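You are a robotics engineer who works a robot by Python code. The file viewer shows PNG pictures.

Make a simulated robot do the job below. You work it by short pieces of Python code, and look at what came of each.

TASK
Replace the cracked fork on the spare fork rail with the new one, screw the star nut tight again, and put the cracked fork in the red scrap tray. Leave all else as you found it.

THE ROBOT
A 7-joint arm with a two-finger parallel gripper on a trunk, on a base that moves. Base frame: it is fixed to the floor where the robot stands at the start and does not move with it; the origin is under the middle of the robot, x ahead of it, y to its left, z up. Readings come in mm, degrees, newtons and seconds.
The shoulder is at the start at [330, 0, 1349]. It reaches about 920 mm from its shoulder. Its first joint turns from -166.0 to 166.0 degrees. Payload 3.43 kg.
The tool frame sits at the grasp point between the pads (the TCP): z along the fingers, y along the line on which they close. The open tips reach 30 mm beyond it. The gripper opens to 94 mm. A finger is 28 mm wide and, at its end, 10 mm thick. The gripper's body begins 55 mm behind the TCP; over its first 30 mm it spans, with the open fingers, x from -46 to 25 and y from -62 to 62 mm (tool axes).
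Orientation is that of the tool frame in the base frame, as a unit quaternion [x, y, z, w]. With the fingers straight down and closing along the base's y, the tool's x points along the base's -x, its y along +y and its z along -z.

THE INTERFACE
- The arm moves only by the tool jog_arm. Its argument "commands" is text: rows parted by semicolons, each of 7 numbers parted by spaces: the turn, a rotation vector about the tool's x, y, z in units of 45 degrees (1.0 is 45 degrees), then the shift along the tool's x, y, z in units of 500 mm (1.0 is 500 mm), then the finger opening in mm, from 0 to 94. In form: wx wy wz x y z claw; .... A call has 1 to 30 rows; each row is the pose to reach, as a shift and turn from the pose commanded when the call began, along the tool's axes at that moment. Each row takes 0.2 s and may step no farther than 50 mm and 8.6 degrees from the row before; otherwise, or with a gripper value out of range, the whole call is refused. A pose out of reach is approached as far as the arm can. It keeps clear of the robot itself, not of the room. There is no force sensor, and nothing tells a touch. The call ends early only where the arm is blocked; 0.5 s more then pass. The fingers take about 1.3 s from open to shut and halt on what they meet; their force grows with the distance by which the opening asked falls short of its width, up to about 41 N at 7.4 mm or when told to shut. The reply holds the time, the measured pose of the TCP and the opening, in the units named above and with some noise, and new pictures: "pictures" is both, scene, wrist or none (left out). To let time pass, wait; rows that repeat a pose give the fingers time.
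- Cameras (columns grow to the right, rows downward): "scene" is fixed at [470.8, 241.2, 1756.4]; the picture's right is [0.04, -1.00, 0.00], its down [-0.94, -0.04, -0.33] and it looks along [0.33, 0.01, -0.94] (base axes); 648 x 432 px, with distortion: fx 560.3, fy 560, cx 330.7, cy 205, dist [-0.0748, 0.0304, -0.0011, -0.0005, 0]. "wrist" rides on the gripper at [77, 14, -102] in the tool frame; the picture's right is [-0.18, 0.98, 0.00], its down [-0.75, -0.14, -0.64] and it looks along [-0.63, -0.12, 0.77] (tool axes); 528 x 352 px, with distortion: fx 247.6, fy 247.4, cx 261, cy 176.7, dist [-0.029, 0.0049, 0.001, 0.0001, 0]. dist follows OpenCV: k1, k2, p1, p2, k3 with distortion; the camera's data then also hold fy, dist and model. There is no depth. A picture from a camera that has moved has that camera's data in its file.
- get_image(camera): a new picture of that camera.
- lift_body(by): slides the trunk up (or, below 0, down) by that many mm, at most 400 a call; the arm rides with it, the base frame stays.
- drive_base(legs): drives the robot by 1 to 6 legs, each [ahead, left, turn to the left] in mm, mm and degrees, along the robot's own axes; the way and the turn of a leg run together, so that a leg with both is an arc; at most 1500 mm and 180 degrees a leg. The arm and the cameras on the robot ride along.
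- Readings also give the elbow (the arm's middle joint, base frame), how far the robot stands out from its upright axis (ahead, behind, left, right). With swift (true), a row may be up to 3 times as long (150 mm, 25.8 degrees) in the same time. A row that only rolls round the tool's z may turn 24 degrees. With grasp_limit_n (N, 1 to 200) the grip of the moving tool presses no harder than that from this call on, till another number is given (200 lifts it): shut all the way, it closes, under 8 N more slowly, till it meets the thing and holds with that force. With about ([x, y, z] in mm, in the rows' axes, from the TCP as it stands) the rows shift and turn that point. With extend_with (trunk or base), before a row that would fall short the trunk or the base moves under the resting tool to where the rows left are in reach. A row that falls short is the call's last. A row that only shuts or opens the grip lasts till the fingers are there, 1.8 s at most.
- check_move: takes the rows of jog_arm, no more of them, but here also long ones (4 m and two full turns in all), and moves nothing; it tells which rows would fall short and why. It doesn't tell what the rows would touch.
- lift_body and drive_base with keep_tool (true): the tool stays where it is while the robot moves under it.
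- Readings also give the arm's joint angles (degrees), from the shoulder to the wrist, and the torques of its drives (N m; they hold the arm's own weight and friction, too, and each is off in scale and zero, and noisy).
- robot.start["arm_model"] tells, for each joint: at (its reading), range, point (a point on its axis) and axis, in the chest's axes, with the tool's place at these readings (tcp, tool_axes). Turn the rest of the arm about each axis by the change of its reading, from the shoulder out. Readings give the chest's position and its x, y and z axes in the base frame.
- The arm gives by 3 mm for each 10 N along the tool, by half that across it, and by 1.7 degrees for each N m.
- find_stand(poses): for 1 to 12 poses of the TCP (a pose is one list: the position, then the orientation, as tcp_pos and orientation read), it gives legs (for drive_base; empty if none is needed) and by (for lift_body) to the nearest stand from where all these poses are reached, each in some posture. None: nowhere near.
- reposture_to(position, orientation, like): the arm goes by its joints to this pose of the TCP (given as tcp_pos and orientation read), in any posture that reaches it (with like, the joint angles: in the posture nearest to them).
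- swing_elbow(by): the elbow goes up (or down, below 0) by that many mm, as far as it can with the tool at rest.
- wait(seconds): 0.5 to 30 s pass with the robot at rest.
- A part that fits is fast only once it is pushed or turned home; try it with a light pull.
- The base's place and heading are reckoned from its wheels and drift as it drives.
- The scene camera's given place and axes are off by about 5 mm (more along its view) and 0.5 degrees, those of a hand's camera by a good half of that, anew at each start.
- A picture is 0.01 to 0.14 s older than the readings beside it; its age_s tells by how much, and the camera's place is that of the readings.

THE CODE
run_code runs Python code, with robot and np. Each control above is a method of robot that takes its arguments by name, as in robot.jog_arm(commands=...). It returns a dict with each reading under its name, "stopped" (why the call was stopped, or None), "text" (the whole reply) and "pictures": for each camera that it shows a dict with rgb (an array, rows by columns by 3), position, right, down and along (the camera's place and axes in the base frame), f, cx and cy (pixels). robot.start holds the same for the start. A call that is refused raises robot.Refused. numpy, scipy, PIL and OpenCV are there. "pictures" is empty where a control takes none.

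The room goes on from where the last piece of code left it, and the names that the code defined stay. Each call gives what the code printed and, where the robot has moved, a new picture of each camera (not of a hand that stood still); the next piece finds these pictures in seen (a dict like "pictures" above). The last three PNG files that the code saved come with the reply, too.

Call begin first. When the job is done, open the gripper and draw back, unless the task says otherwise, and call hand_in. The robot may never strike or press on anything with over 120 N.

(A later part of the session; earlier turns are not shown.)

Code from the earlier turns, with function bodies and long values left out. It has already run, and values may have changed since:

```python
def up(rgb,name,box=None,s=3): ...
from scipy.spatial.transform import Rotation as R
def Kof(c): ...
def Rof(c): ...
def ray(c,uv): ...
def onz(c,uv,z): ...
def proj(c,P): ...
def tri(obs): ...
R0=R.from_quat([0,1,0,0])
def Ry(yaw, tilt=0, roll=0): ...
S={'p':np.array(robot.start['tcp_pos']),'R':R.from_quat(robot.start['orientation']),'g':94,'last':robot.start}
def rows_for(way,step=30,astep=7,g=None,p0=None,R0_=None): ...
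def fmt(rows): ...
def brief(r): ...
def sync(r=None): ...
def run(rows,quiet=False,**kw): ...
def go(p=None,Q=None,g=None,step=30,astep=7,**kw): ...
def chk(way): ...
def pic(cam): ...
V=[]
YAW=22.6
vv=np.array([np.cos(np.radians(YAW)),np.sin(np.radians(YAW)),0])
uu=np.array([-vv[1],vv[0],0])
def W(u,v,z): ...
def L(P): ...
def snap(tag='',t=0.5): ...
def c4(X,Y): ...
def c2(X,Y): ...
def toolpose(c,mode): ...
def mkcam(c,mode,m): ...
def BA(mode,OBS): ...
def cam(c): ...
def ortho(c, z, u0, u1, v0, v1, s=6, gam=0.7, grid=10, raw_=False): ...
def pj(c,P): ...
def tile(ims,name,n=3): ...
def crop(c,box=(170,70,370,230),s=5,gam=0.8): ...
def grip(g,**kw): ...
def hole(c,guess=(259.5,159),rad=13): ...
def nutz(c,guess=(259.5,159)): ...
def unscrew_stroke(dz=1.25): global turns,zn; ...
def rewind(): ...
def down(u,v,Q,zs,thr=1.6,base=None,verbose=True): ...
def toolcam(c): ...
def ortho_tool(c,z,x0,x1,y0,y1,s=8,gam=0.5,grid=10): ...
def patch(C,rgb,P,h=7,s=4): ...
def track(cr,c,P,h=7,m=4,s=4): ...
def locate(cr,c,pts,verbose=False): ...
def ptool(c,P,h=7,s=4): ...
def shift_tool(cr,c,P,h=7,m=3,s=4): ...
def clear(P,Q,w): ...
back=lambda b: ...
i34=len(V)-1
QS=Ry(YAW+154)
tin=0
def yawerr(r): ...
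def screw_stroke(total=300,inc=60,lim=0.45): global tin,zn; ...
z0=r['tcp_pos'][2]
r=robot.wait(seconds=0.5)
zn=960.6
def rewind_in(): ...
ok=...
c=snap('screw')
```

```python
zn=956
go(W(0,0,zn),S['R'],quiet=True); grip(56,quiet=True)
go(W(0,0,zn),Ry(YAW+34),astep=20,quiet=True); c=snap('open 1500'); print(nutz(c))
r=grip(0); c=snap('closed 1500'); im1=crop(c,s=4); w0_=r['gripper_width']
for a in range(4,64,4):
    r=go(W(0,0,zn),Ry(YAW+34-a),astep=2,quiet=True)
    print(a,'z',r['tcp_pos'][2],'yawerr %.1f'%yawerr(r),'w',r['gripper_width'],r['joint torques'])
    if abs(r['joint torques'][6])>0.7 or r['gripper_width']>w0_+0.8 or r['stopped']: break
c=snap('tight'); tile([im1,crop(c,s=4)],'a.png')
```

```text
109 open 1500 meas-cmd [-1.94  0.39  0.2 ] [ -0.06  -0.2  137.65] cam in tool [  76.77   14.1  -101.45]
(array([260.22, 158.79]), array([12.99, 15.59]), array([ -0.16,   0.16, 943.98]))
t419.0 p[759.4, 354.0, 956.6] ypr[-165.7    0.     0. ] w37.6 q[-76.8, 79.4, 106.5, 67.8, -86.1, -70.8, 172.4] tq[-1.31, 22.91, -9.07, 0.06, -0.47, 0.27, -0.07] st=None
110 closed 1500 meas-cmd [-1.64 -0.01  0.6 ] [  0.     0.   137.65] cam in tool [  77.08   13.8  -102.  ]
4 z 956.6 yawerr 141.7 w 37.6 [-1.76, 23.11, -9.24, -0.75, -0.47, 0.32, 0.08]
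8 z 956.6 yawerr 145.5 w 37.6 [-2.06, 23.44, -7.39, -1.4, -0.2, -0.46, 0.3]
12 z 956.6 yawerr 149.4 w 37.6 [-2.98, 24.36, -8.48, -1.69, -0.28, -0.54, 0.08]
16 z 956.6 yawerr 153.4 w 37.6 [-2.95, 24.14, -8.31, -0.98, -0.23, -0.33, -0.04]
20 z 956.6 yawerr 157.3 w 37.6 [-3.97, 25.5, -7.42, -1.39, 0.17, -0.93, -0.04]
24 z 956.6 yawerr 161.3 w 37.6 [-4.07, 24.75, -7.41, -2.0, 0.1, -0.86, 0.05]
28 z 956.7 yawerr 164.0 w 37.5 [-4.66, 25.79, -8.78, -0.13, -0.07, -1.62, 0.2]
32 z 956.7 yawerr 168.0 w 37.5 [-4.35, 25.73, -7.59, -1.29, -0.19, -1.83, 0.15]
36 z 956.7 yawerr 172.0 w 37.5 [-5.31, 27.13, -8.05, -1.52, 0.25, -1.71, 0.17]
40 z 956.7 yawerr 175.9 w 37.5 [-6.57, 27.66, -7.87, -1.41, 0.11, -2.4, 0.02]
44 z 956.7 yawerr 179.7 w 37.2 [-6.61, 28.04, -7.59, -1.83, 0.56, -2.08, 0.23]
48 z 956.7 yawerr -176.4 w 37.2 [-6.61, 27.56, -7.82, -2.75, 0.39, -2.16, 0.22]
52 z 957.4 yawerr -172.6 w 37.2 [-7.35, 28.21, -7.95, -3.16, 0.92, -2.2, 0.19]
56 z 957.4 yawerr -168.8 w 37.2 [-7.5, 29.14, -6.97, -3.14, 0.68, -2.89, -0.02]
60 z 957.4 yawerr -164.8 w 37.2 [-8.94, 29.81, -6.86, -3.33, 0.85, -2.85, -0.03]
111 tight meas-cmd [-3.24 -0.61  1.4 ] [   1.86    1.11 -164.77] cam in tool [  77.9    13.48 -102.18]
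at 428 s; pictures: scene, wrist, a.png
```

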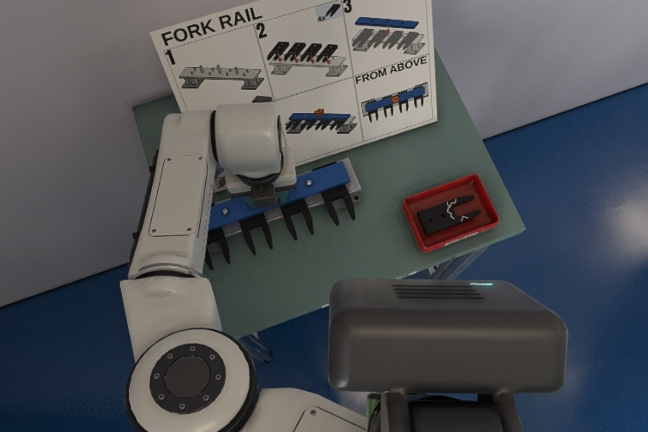

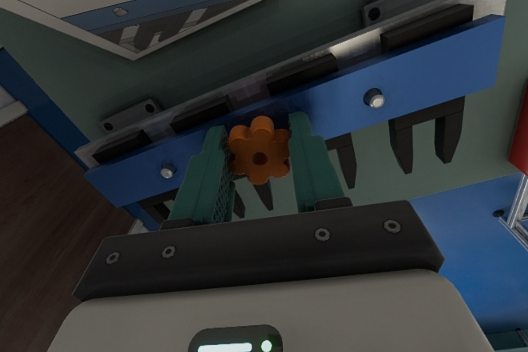

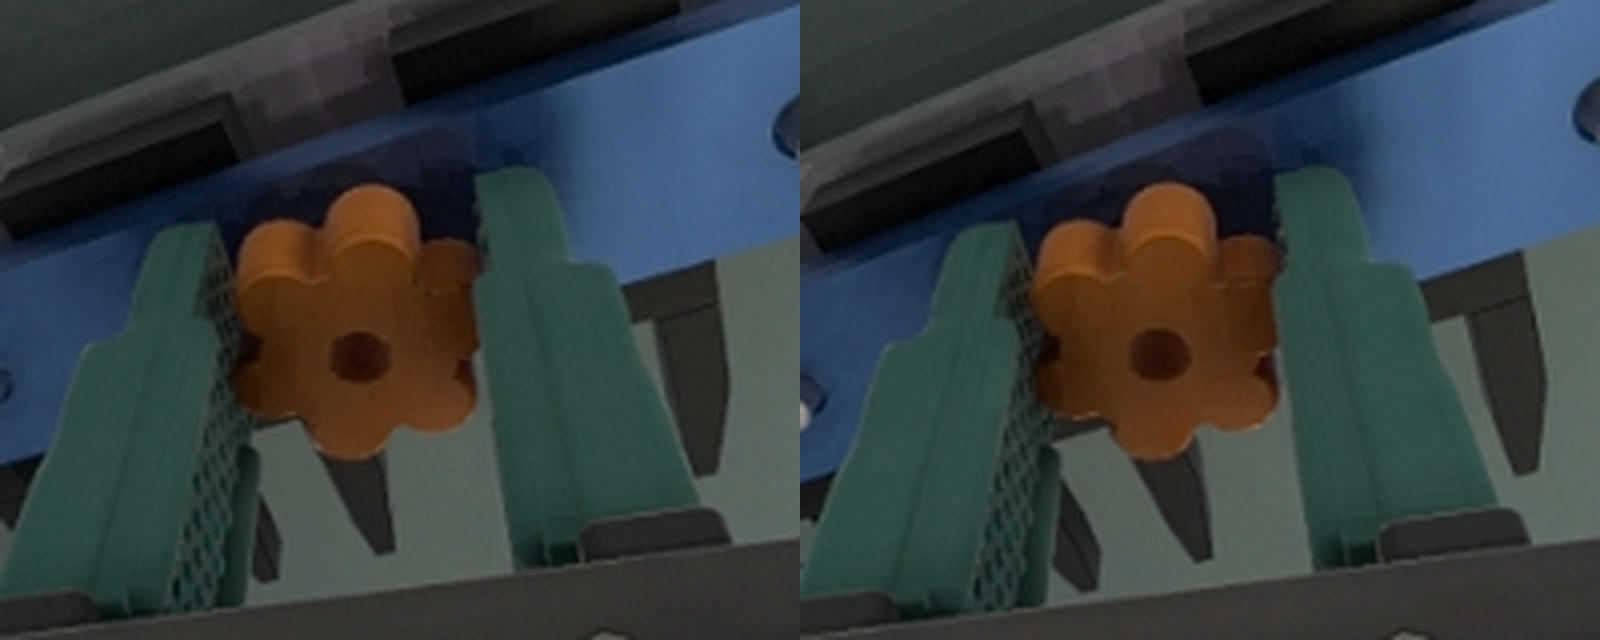

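```python
r=robot.jog_arm(commands='0 0 0 0 0 0 60'); S['last']=r; S['g']=60
r=robot.wait(seconds=1.0); S['last']=r; print(r['text'])
print('tracked',S['p'])
```

```text
t: 430.1
tcp_pos: [752.9, 357.6, 959.4]
orientation: [0.995, 0.103, 0.007, -0.019]
gripper_width: 59.6
joint angles: [-76.3, 83.9, 113.3, 70.1, -89.8, -65.3, 172.6]
joint torques: [-0.75, 23.25, -8.97, -0.48, -0.71, 0.04, -0.05]
elbow: [448.4, 351.0, 1299.8]
trunk travel left (down, up): [-548.0, 62.0]
robot x, y, heading: [0.7, -0.2, -0.2]
stands out: [857.0, 450.0, 455.0, 290.0]
chest position: [330.2, 0.2, 1353.3]
chest axes: [[1.0, 0.0, -0.0002], [0.0, 1.0, -0.0002], [0.0002, 0.0002, 1.0]]
tracked [761.04 354.01 956.  ]
at 430 s; pictures: scene, wrist
```

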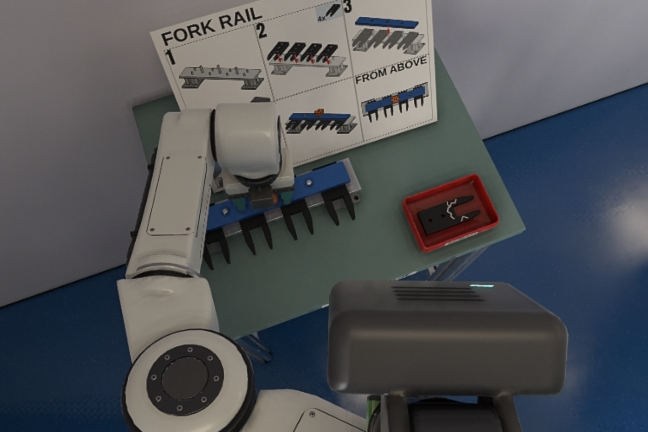

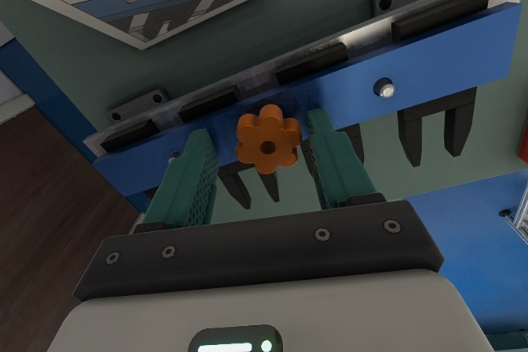

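```python
OFF=np.array([-1.8,0.6,-0.2])
def sync(r=None):
    r=r or S['last']; S['p']=np.array(r['tcp_pos'],float)-OFF; S['R']=R.from_quat(r['orientation'])
_run=run
def run(rows,quiet=False,**kw):
    r=_run(rows,quiet=quiet,**kw)
    ea=np.degrees((R.from_quat(r['orientation'])*S['R'].inv()).magnitude()); ep=np.linalg.norm(np.array(r['tcp_pos'])-OFF-S['p'])
    if ea>4 or ep>6: print(r['text']); raise RuntimeError('pose mismatch %.1f deg %.1f mm'%(ea,ep))
    return r
sync()
r=go(S['p']+[0,0,35],S['R'],step=8)
r=go(W(0,0,995),Ry(YAW-140),astep=6)
r=go(W(0,0,995),Ry(YAW-50),astep=10)
r=go(W(0,0,1000),Ry(YAW+34),astep=10); c=snap('resync'); 
NP2=[W(*x) for x in [(-70.7,0,923),(70.7,0,923),(21,-76,906),(49,-76,906),(35,-34,906),(97,-29,851),(-14,-29,902),(14,-29,902),(91,-76,906),(-56,-29,902)]]
print(locate(V[i34],c,NP2,True)); ortho(c,943.6,-35,35,-35,35,10).save('a.png')
```

```text
t431.5 p[753.4, 358.4, 995.0] ypr[-168.2    1.    -2.1] w59.6 q[-78.7, 83.4, 105.6, 73.1, -85.8, -72.5, 171.9] tq[-0.99, 23.09, -9.45, 0.07, -0.81, -0.05, -0.02] st=None
t433.7 p[760.2, 355.5, 995.7] ypr[-117.2    0.1   -0.2] w59.6 q[-78.0, 81.7, 102.9, 70.9, -86.0, -75.3, 122.8] tq[-1.03, 23.5, -9.49, 0.46, -0.86, -0.1, -0.03] st=None
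t435.9 p[760.3, 355.3, 995.9] ypr[-27.3   0.3   0.2] w59.6 q[-78.0, 80.8, 102.0, 70.6, -84.8, -75.9, 33.1] tq[-0.74, 23.37, -8.99, 0.7, -0.7, -0.02, -0.01] st=None
t438.2 p[760.3, 356.9, 1000.3] ypr[56.6 -0.1  0.2] w59.6 q[-78.5, 79.4, 99.4, 70.9, -82.7, -77.8, -50.7] tq[-0.46, 22.47, -9.75, 0.14, -0.77, 0.03, 0.09] st=None
112 resync meas-cmd [-0.54  3.09  0.  ] [ 0.05  0.16 -0.04] cam in tool [  79.46   12.33 -103.2 ]
[0.99 0.99 1.   0.99 0.98 0.99 0.99 1.   0.99] [-0.1  0.1 -0.1  0.  -0.1  0.   0.  -0.1  0.1  0.3  0.1 -0.1  0.  -0.1  0.1  0.   0.1 -0.  -0.1  0.2 -0.1]
(array([ 0.72,  2.08,  0.39, -0.05,  0.1 , -0.11]), 9, np.float64(0.10082273693187431))
at 439 s; pictures: scene, wrist, a.png
```

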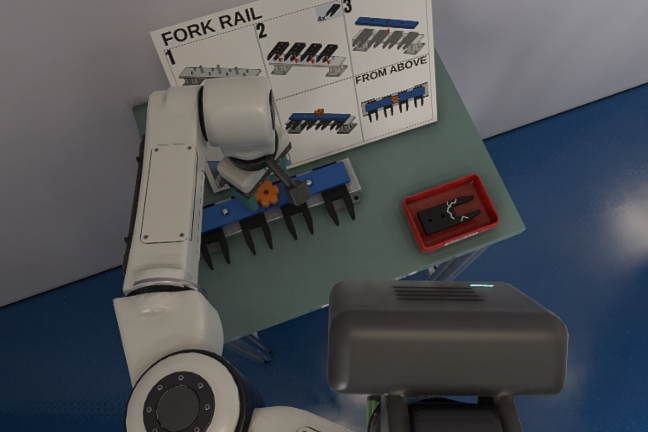

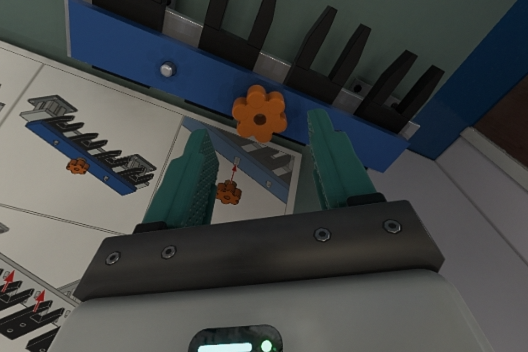

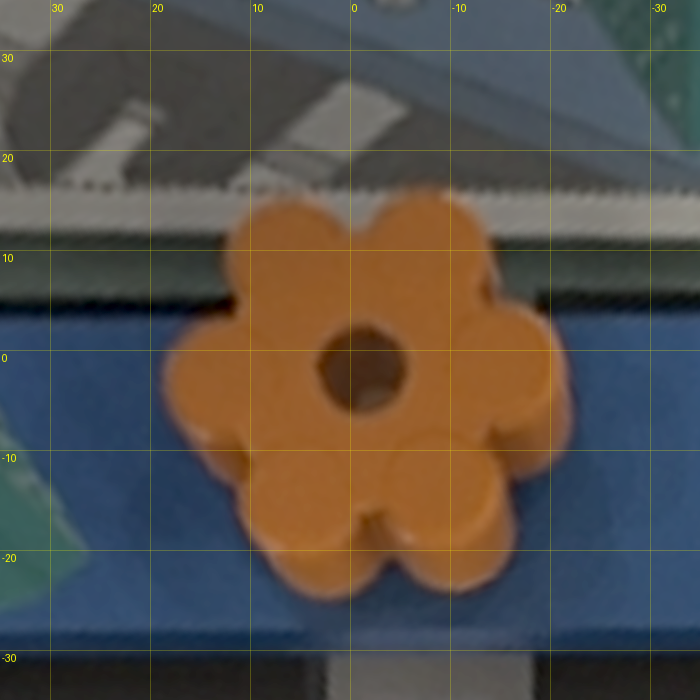

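```python
S['p']=S['p']+0.9*uu+2.0*vv+[0,0,0.3]
r=go(W(0,0,970),Ry(YAW+34),step=10)
r=go(W(0,0,956),Ry(YAW+34),step=5); c=snap('open again'); print(nutz(c))
r=grip(0); c=snap('closed again'); im1=crop(c,s=4); w0_=r['gripper_width']; print(hole(c)); iC=len(V)-1
for a in range(3,34,3):
    r=go(W(0,0,956),Ry(YAW+34-a),astep=1.5,quiet=True)
    print(a,'z',r['tcp_pos'][2],'yawerr %.1f'%yawerr(r),'w',r['gripper_width'],r['joint torques'])
    if abs(r['joint torques'][6])>0.7 or r['gripper_width']>w0_+0.8 or r['stopped']: break
c=snap('tight'); tile([im1,crop(c,s=4)],'a.png')
```

```text
t440.0 p[758.5, 353.4, 970.8] ypr[56.6 -0.   0.3] w59.6 q[-78.0, 76.5, 100.2, 68.9, -80.6, -75.9, -49.9] tq[-1.55, 22.33, -9.04, 0.93, -0.75, 0.09, 0.0] st=None
t441.1 p[758.7, 353.8, 956.1] ypr[56.6  0.   0.2] w59.6 q[-77.7, 75.2, 100.5, 67.9, -79.7, -75.0, -49.5] tq[-0.27, 22.39, -8.88, 0.97, -0.73, 0.03, -0.03] st=None
113 open again meas-cmd [-1.14 -0.31  0.5 ] [ 0.05  0.16 -0.04] cam in tool [  77.79   15.24 -101.8 ]
(array([259.36, 159.7 ]), array([12.77, 15.68]), array([  0.18,  -0.18, 944.86]))
t442.8 p[760.0, 353.9, 956.3] ypr[56.6 -0.   0.3] w35.3 q[-77.7, 75.2, 100.4, 67.7, -79.7, -75.1, -49.4] tq[-0.65, 22.95, -9.8, 0.86, -1.06, 0.14, 0.04] st=None
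114 closed again meas-cmd [-1.04 -0.11  0.3 ] [ 0.15  0.21 -0.04] cam in tool [  77.72   15.28 -101.94]
(array([259.2 , 159.59]), array([12.78, 15.88]))
3 z 956.3 yawerr 0.7 w 35.3 [-0.67, 23.67, -10.29, 1.23, -0.63, 0.19, 0.35]
6 z 956.3 yawerr 0.6 w 35.3 [-0.41, 23.81, -9.96, 0.82, -0.63, 0.35, 0.42]
9 z 956.3 yawerr 0.5 w 35.3 [-0.17, 24.08, -9.75, 1.06, -0.53, 0.28, 0.41]
12 z 956.3 yawerr 0.7 w 35.3 [0.15, 23.2, -9.43, 2.01, -1.08, 0.1, 0.35]
15 z 956.3 yawerr 0.7 w 35.3 [0.42, 22.2, -9.83, 1.85, -1.3, 0.11, 0.35]
18 z 956.3 yawerr 0.7 w 35.3 [0.2, 22.92, -10.8, 1.43, -1.08, 0.31, 0.42]
21 z 956.3 yawerr 1.0 w 35.3 [1.14, 22.14, -9.65, 2.48, -1.29, 0.12, 0.39]
24 z 956.3 yawerr 0.9 w 35.3 [0.35, 22.04, -9.8, 2.15, -1.38, 0.16, 0.41]
27 z 956.3 yawerr 1.0 w 35.3 [0.08, 23.12, -9.79, 2.28, -0.85, 0.24, 0.46]
30 z 956.3 yawerr 1.1 w 35.3 [1.23, 22.88, -9.46, 2.25, -1.22, -0.06, 0.43]
33 z 956.3 yawerr 0.9 w 35.3 [0.98, 21.46, -9.85, 2.28, -1.24, 0.05, 0.44]
115 tight meas-cmd [-1.24 -0.01  0.3 ] [ 0.14 -0.09  0.53] cam in tool [  77.95   14.69 -102.46]
at 451 s; pictures: scene, wrist, a.png
```

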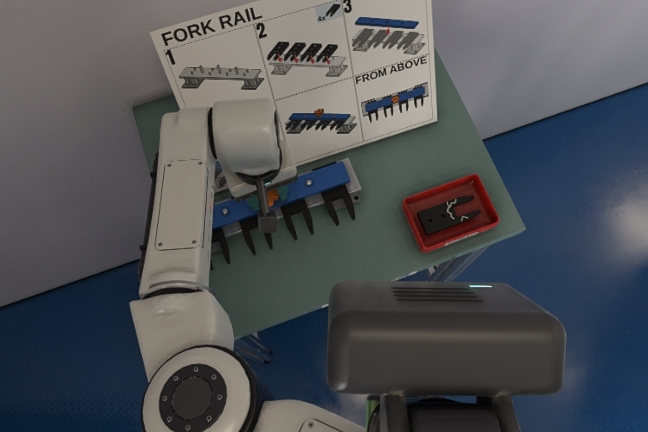

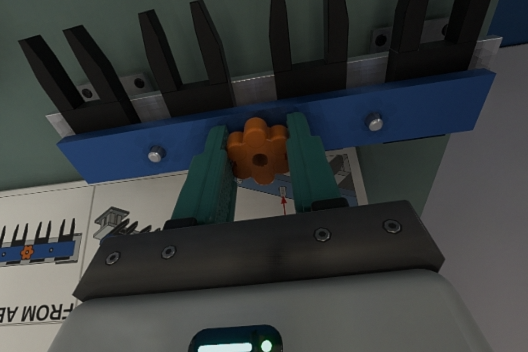

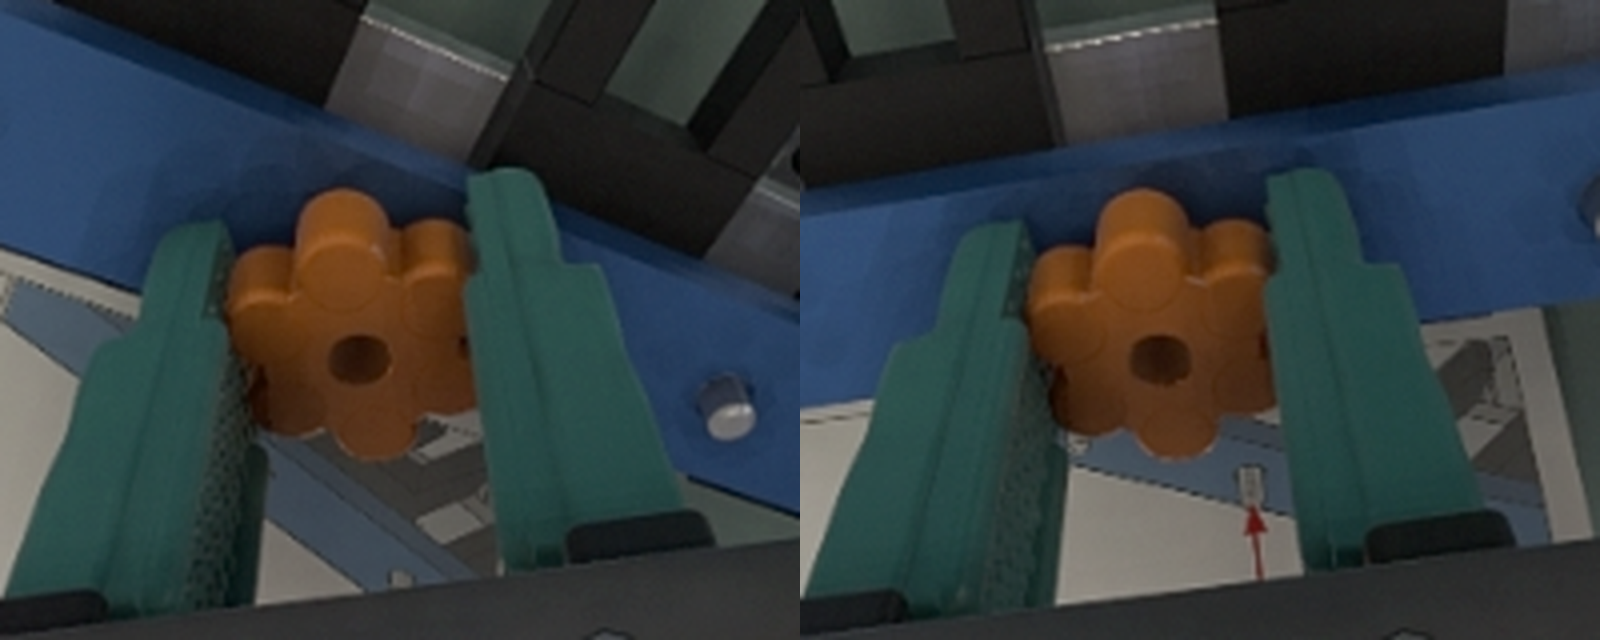

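```python
for a in range(36,130,3):
    r=go(W(0,0,956),Ry(YAW+34-a),astep=1.5,quiet=True)
    print(a,'z',r['tcp_pos'][2],'yawerr %.1f'%yawerr(r),'w',r['gripper_width'],r['joint torques'])
    if abs(r['joint torques'][6])>0.85 or r['gripper_width']>w0_+0.8 or r['stopped'] or yawerr(r)>2.2: break
aT=a
c=snap('tight2'); tile([im1,crop(c,s=4)],'a.png')
```

```text
36 z 956.3 yawerr 1.1 w 35.3 [0.96, 22.09, -9.28, 2.25, -1.29, 0.07, 0.46]
39 z 956.3 yawerr 1.0 w 35.3 [1.06, 21.74, -9.64, 2.58, -1.3, 0.15, 0.47]
42 z 956.3 yawerr 1.1 w 35.3 [1.5, 21.94, -9.54, 2.51, -1.26, -0.21, 0.47]
45 z 956.3 yawerr 0.8 w 35.3 [1.27, 21.69, -9.5, 2.04, -1.22, 0.0, 0.55]
48 z 956.3 yawerr 1.4 w 35.3 [1.16, 21.79, -9.52, 1.98, -1.34, 0.06, 0.57]
51 z 956.3 yawerr 1.4 w 35.3 [1.22, 22.05, -9.41, 2.52, -1.17, -0.05, 0.6]
54 z 956.3 yawerr 0.7 w 35.3 [1.67, 22.68, -9.21, 1.91, -1.48, 0.06, 0.54]
57 z 956.3 yawerr 1.2 w 35.3 [0.54, 23.1, -10.4, 1.51, -0.84, 0.32, 0.61]
60 z 956.3 yawerr 1.1 w 35.3 [1.43, 22.6, -9.55, 2.54, -1.32, 0.11, 0.73]
63 z 956.3 yawerr 1.5 w 35.3 [1.31, 22.07, -10.39, 1.8, -1.46, 0.08, 0.61]
66 z 956.3 yawerr 1.3 w 35.3 [1.41, 22.47, -9.8, 2.72, -1.13, 0.1, 0.55]
69 z 956.3 yawerr 1.0 w 35.3 [1.85, 22.78, -9.39, 2.3, -1.11, 0.11, 0.65]
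72 z 956.0 yawerr 1.5 w 35.3 [1.48, 22.19, -9.87, 2.83, -1.18, 0.17, 0.66]
75 z 956.0 yawerr 1.5 w 35.3 [1.27, 22.05, -9.69, 2.19, -1.28, -0.04, 0.65]
78 z 956.0 yawerr 1.6 w 35.3 [1.4, 21.7, -9.65, 2.13, -1.29, -0.08, 0.66]
81 z 956.0 yawerr 1.6 w 35.3 [1.99, 22.26, -10.02, 2.57, -1.3, -0.03, 0.68]
84 z 956.0 yawerr 1.5 w 35.3 [2.15, 23.1, -9.18, 2.67, -1.07, 0.08, 0.66]
87 z 956.0 yawerr 1.5 w 35.3 [1.49, 22.57, -9.99, 2.34, -1.3, -0.08, 0.66]
90 z 956.0 yawerr 1.6 w 35.3 [1.17, 22.31, -9.51, 2.66, -1.24, 0.11, 0.84]
93 z 956.0 yawerr 1.5 w 35.3 [1.36, 22.17, -9.74, 2.6, -1.11, 0.03, 0.8]
96 z 956.0 yawerr 1.7 w 35.3 [2.19, 22.17, -9.53, 2.26, -1.28, -0.07, 0.85]
99 z 956.0 yawerr 1.7 w 35.3 [1.56, 22.1, -10.2, 2.21, -1.39, -0.02, 0.83]
102 z 956.0 yawerr 2.0 w 35.3 [1.33, 22.58, -9.35, 2.42, -1.16, 0.17, 0.9]
116 tight2 meas-cmd [-2.64  0.19  0.  ] [0.26 0.02 1.24] cam in tool [  77.34   15.72 -102.2 ]
at 466 s; pictures: scene, wrist, a.png
```

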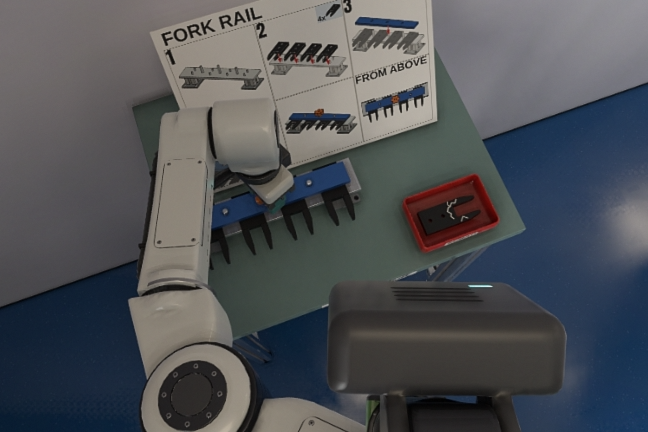

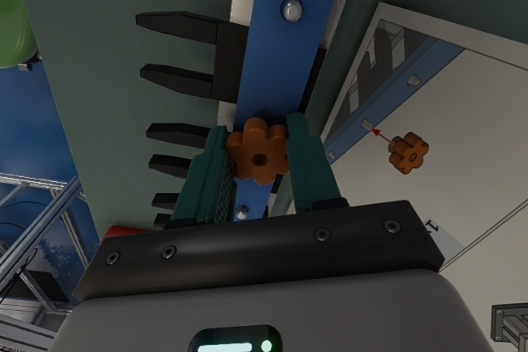

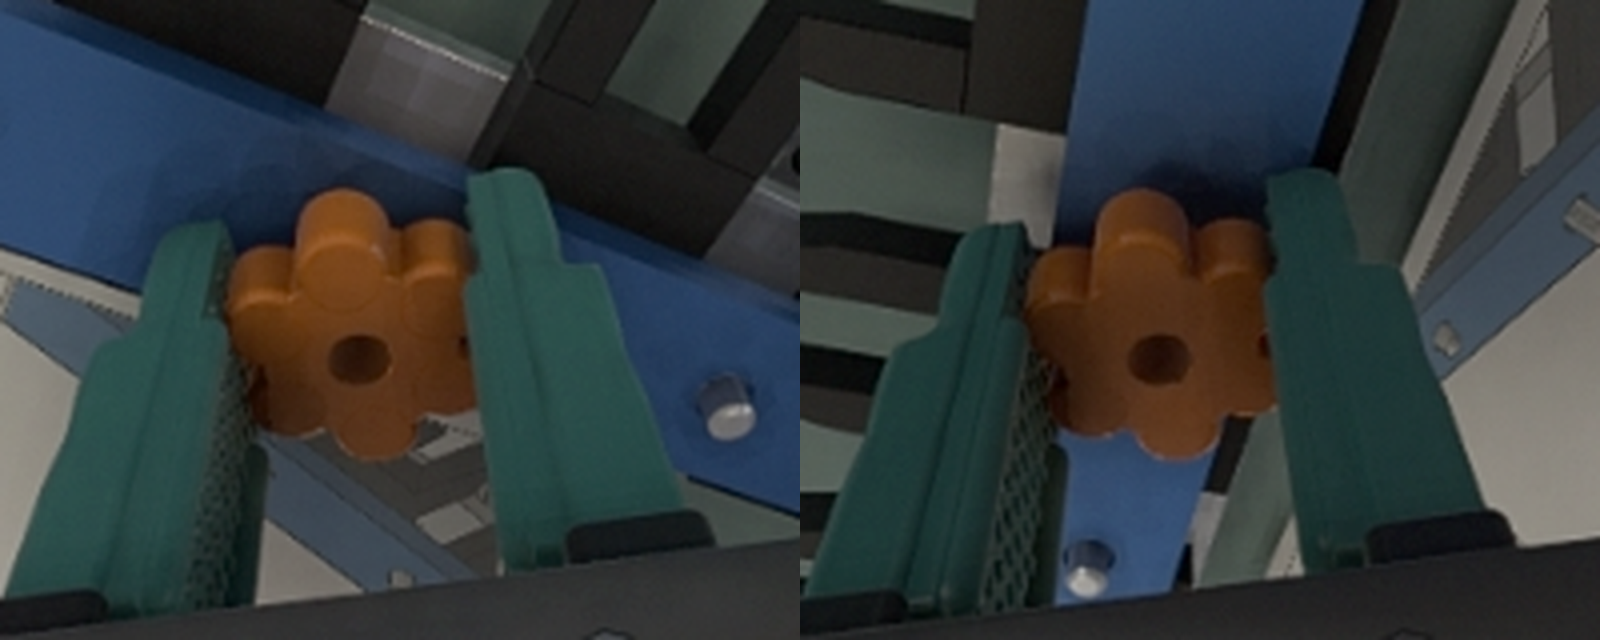

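```python
Qe=Ry(YAW+34-aT+1.2)
go(W(0,0,956),Qe); grip(42); grip(60)
r=go(W(0,0,1010),Qe,step=10); c=snap('final top')
r=go(W(0,10,1010),Ry(YAW),g=94,astep=8); c=snap('final a'); ia=len(V)-1
r=go(W(0,-70,1010),Ry(YAW),step=20); c=snap('final b'); ib=len(V)-1
tile([crop(V[i],box=(60,0,500,230),s=3,gam=0.7) for i in (4,ib)],'a.png',1)
tile([crop(V[i],box=(60,0,500,180),s=3,gam=0.7) for i in (5,ia)],'b.png',1)
r=go(W(-150,-110,1040),Ry(YAW),step=25)
r=go((714,-100,1060),Ry(0),step=30); 
s=pic('scene'); up(s['rgb'],'c.png',(120,100,540,360),3)
```

```text
t466.7 p[758.4, 354.2, 956.0] ypr[-44.4   0.1  -0. ] w35.3 q[-77.2, 77.4, 103.8, 67.8, -83.0, -72.8, 51.2] tq[0.92, 22.19, -9.85, 2.13, -1.74, 0.01, 0.19] st=None
t467.5 p[759.3, 353.2, 957.0] ypr[-44.4   0.1  -0. ] w42.1 q[-77.2, 77.5, 103.7, 67.9, -83.0, -72.8, 51.1] tq[-0.94, 22.6, -9.25, 0.02, -0.72, -0.05, -0.01] st=None
t468.5 p[758.5, 354.0, 956.6] ypr[-44.4   0.1  -0. ] w60.0 q[-77.3, 77.5, 103.7, 68.0, -82.9, -72.8, 51.1] tq[-1.12, 23.18, -9.03, 0.84, -0.75, -0.05, -0.09] st=None
t470.1 p[758.9, 352.8, 1010.4] ypr[-44.4   0.1  -0. ] w60.0 q[-78.7, 82.5, 101.8, 72.6, -86.1, -76.6, 49.3] tq[-0.81, 22.68, -9.15, -0.07, -0.89, -0.1, 0.05] st=None
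117 final top meas-cmd [-2.24 -1.11  0.  ] [ 0.04  0.11 -0.21] cam in tool [  77.12   14.29 -101.97]
t472.8 p[768.4, 358.1, 1010.3] ypr[22.8  0.3  0.1] w93.9 q[-77.1, 81.2, 100.2, 69.2, -85.4, -77.7, -16.3] tq[-0.59, 22.43, -9.23, 0.25, -0.79, -0.04, -0.05] st=None
118 final a meas-cmd [-1.87  0.24  0.2 ] [-0.04  0.22 -0.  ] cam in tool [  77.56   13.78 -102.79]
t474.6 p[694.6, 326.6, 1011.0] ypr[22.7  0.  -0.1] w93.9 q[-88.5, 82.8, 103.2, 88.9, -82.8, -76.8, -24.8] tq[-0.41, 19.76, -9.77, 0.31, -0.92, -0.12, 0.08] st=None
119 final b meas-cmd [-1.61 -0.41  1.  ] [-0.13  0.09  0.13] cam in tool [  77.15   14.5  -101.84]
t477.0 p[715.5, 174.0, 1041.4] ypr[22.7  0.1 -0.1] w93.9 q[-78.5, 81.0, 98.6, 105.2, -79.0, -84.2, -50.7] tq[-1.48, 16.99, -9.79, 1.08, -0.92, 0.07, 0.02] st=None
t479.7 p[710.6, -101.1, 1060.6] ypr[0.3 0.1 0.2] w93.9 q[-42.3, 78.9, 95.1, 111.6, -77.8, -89.6, -70.1] tq[-1.22, 17.17, -9.31, 1.62, -0.86, -0.15, -0.02] st=None
at 480 s; pictures: scene, wrist, a.png, b.png, c.png
```

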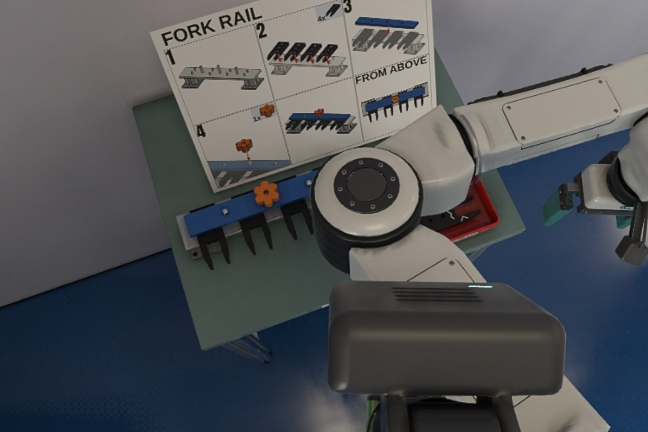

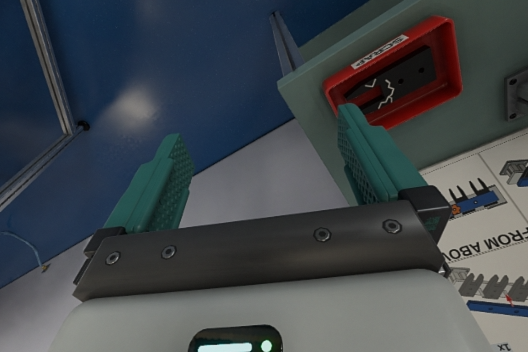

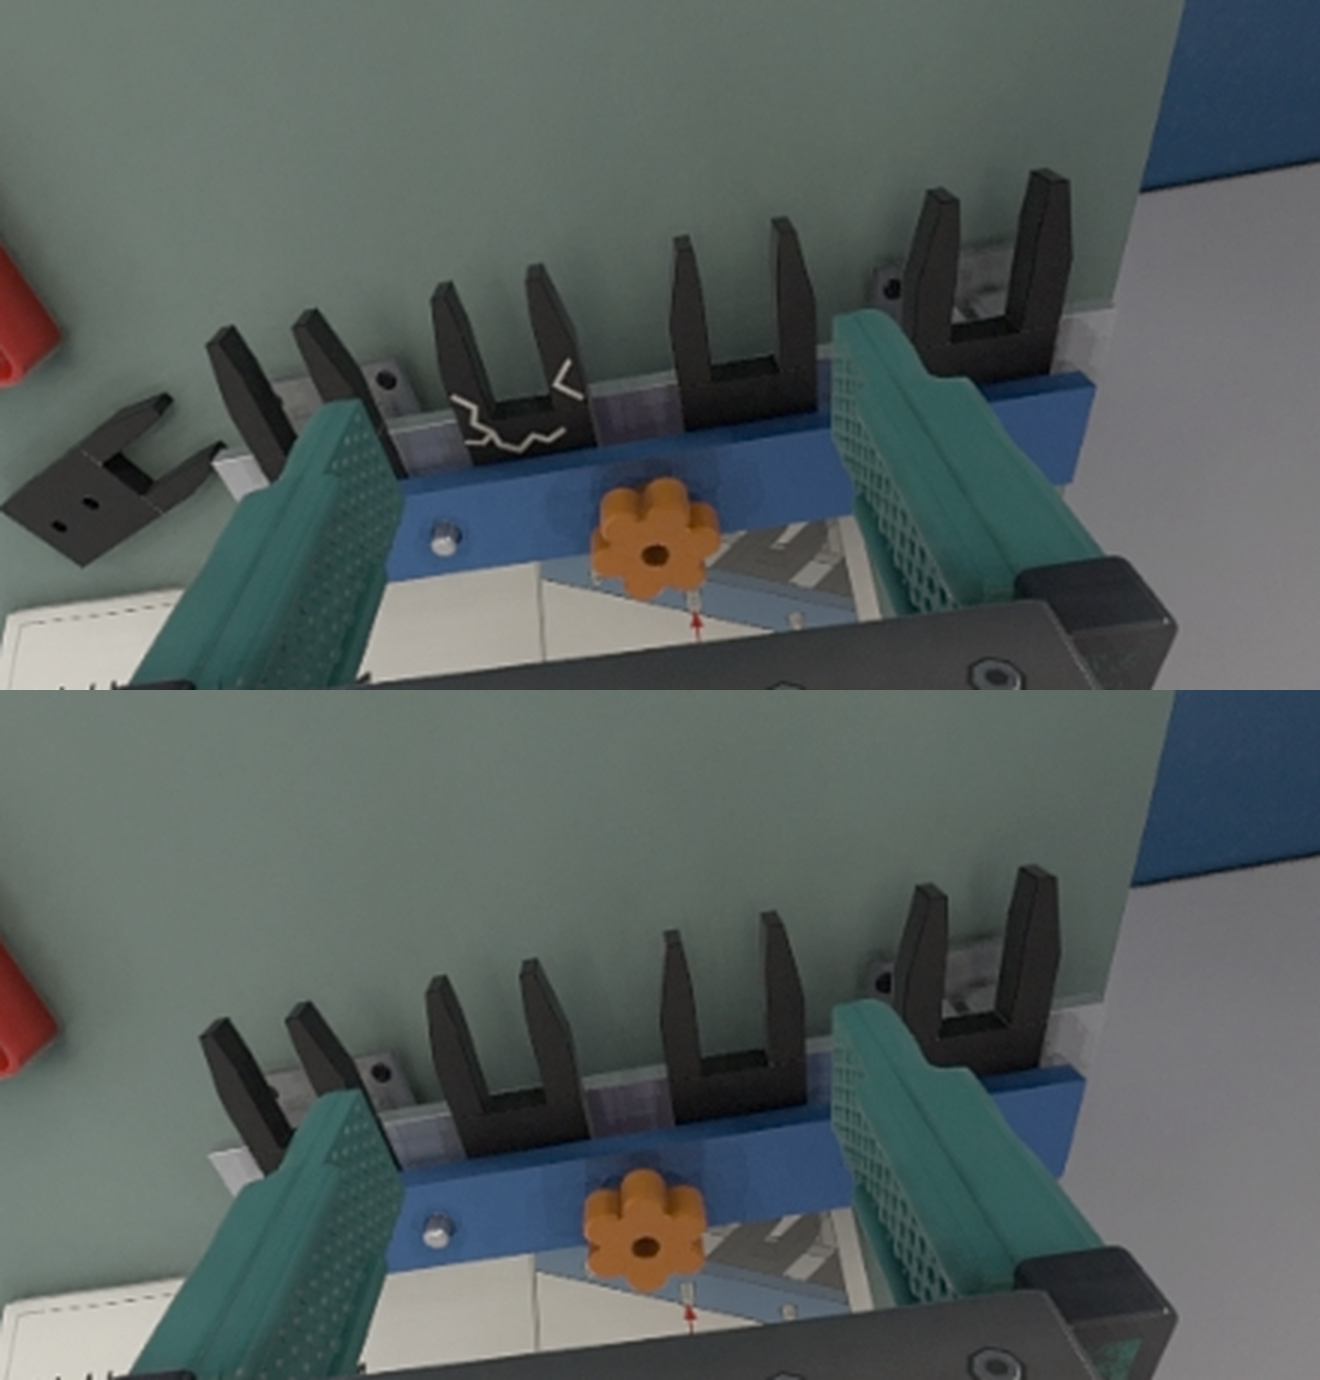

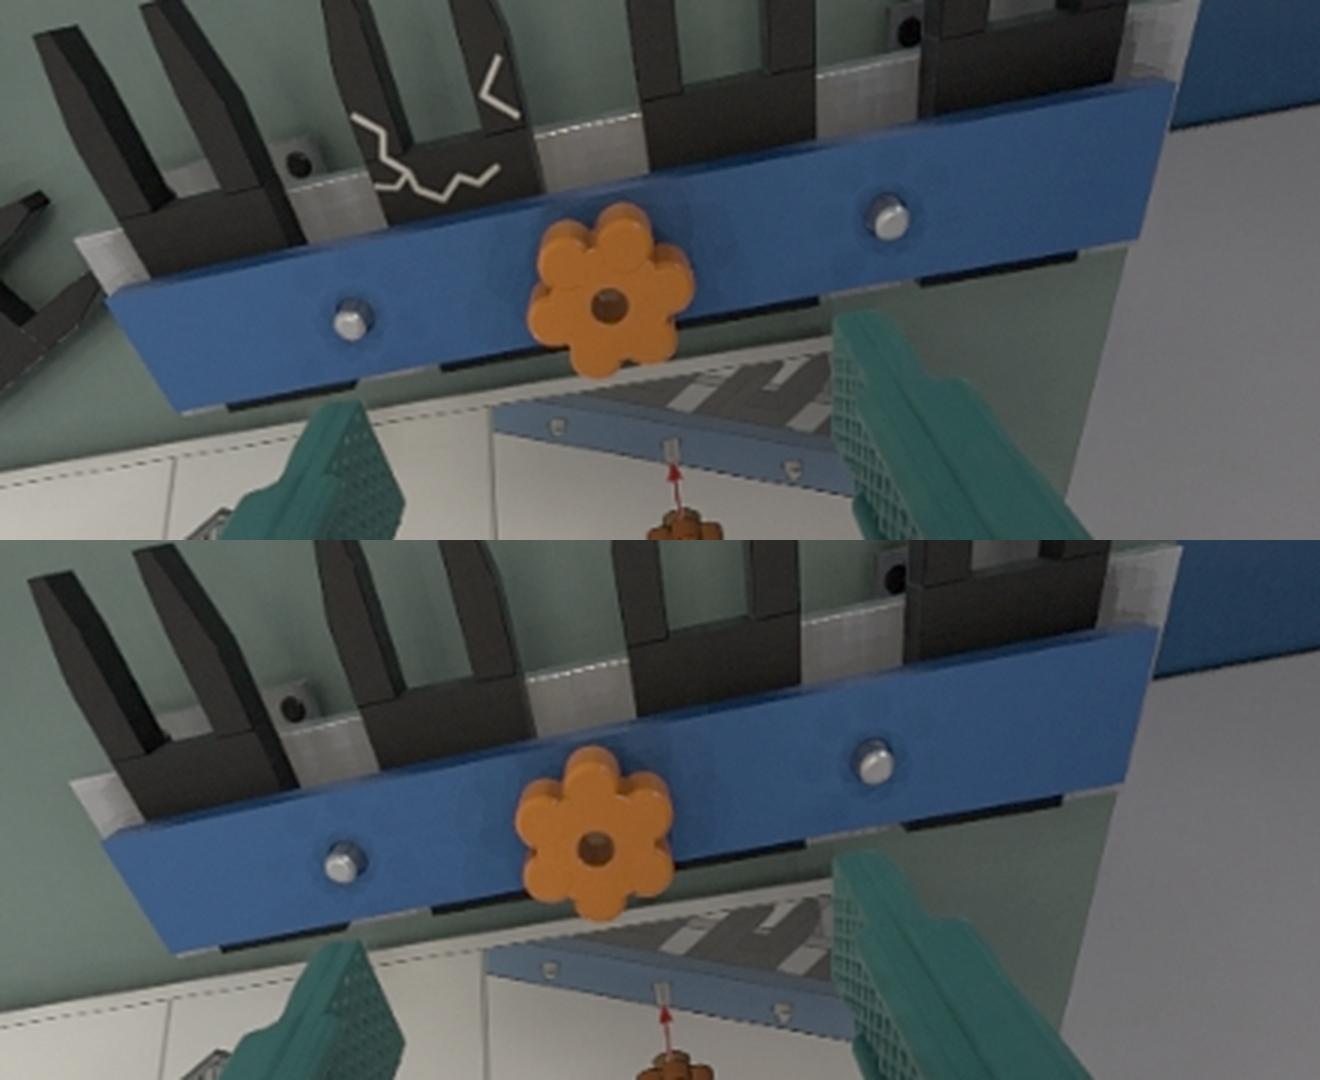

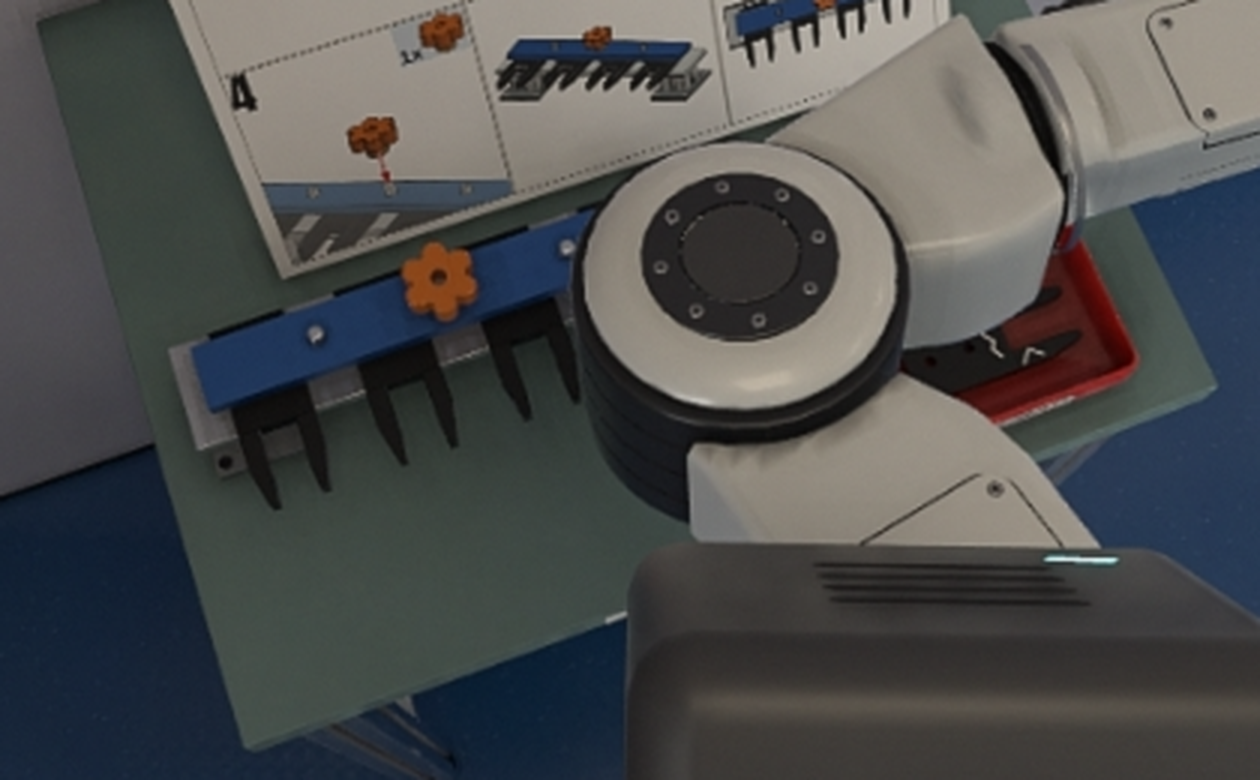

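Request:
hand_in()

```text
Handed in.
```

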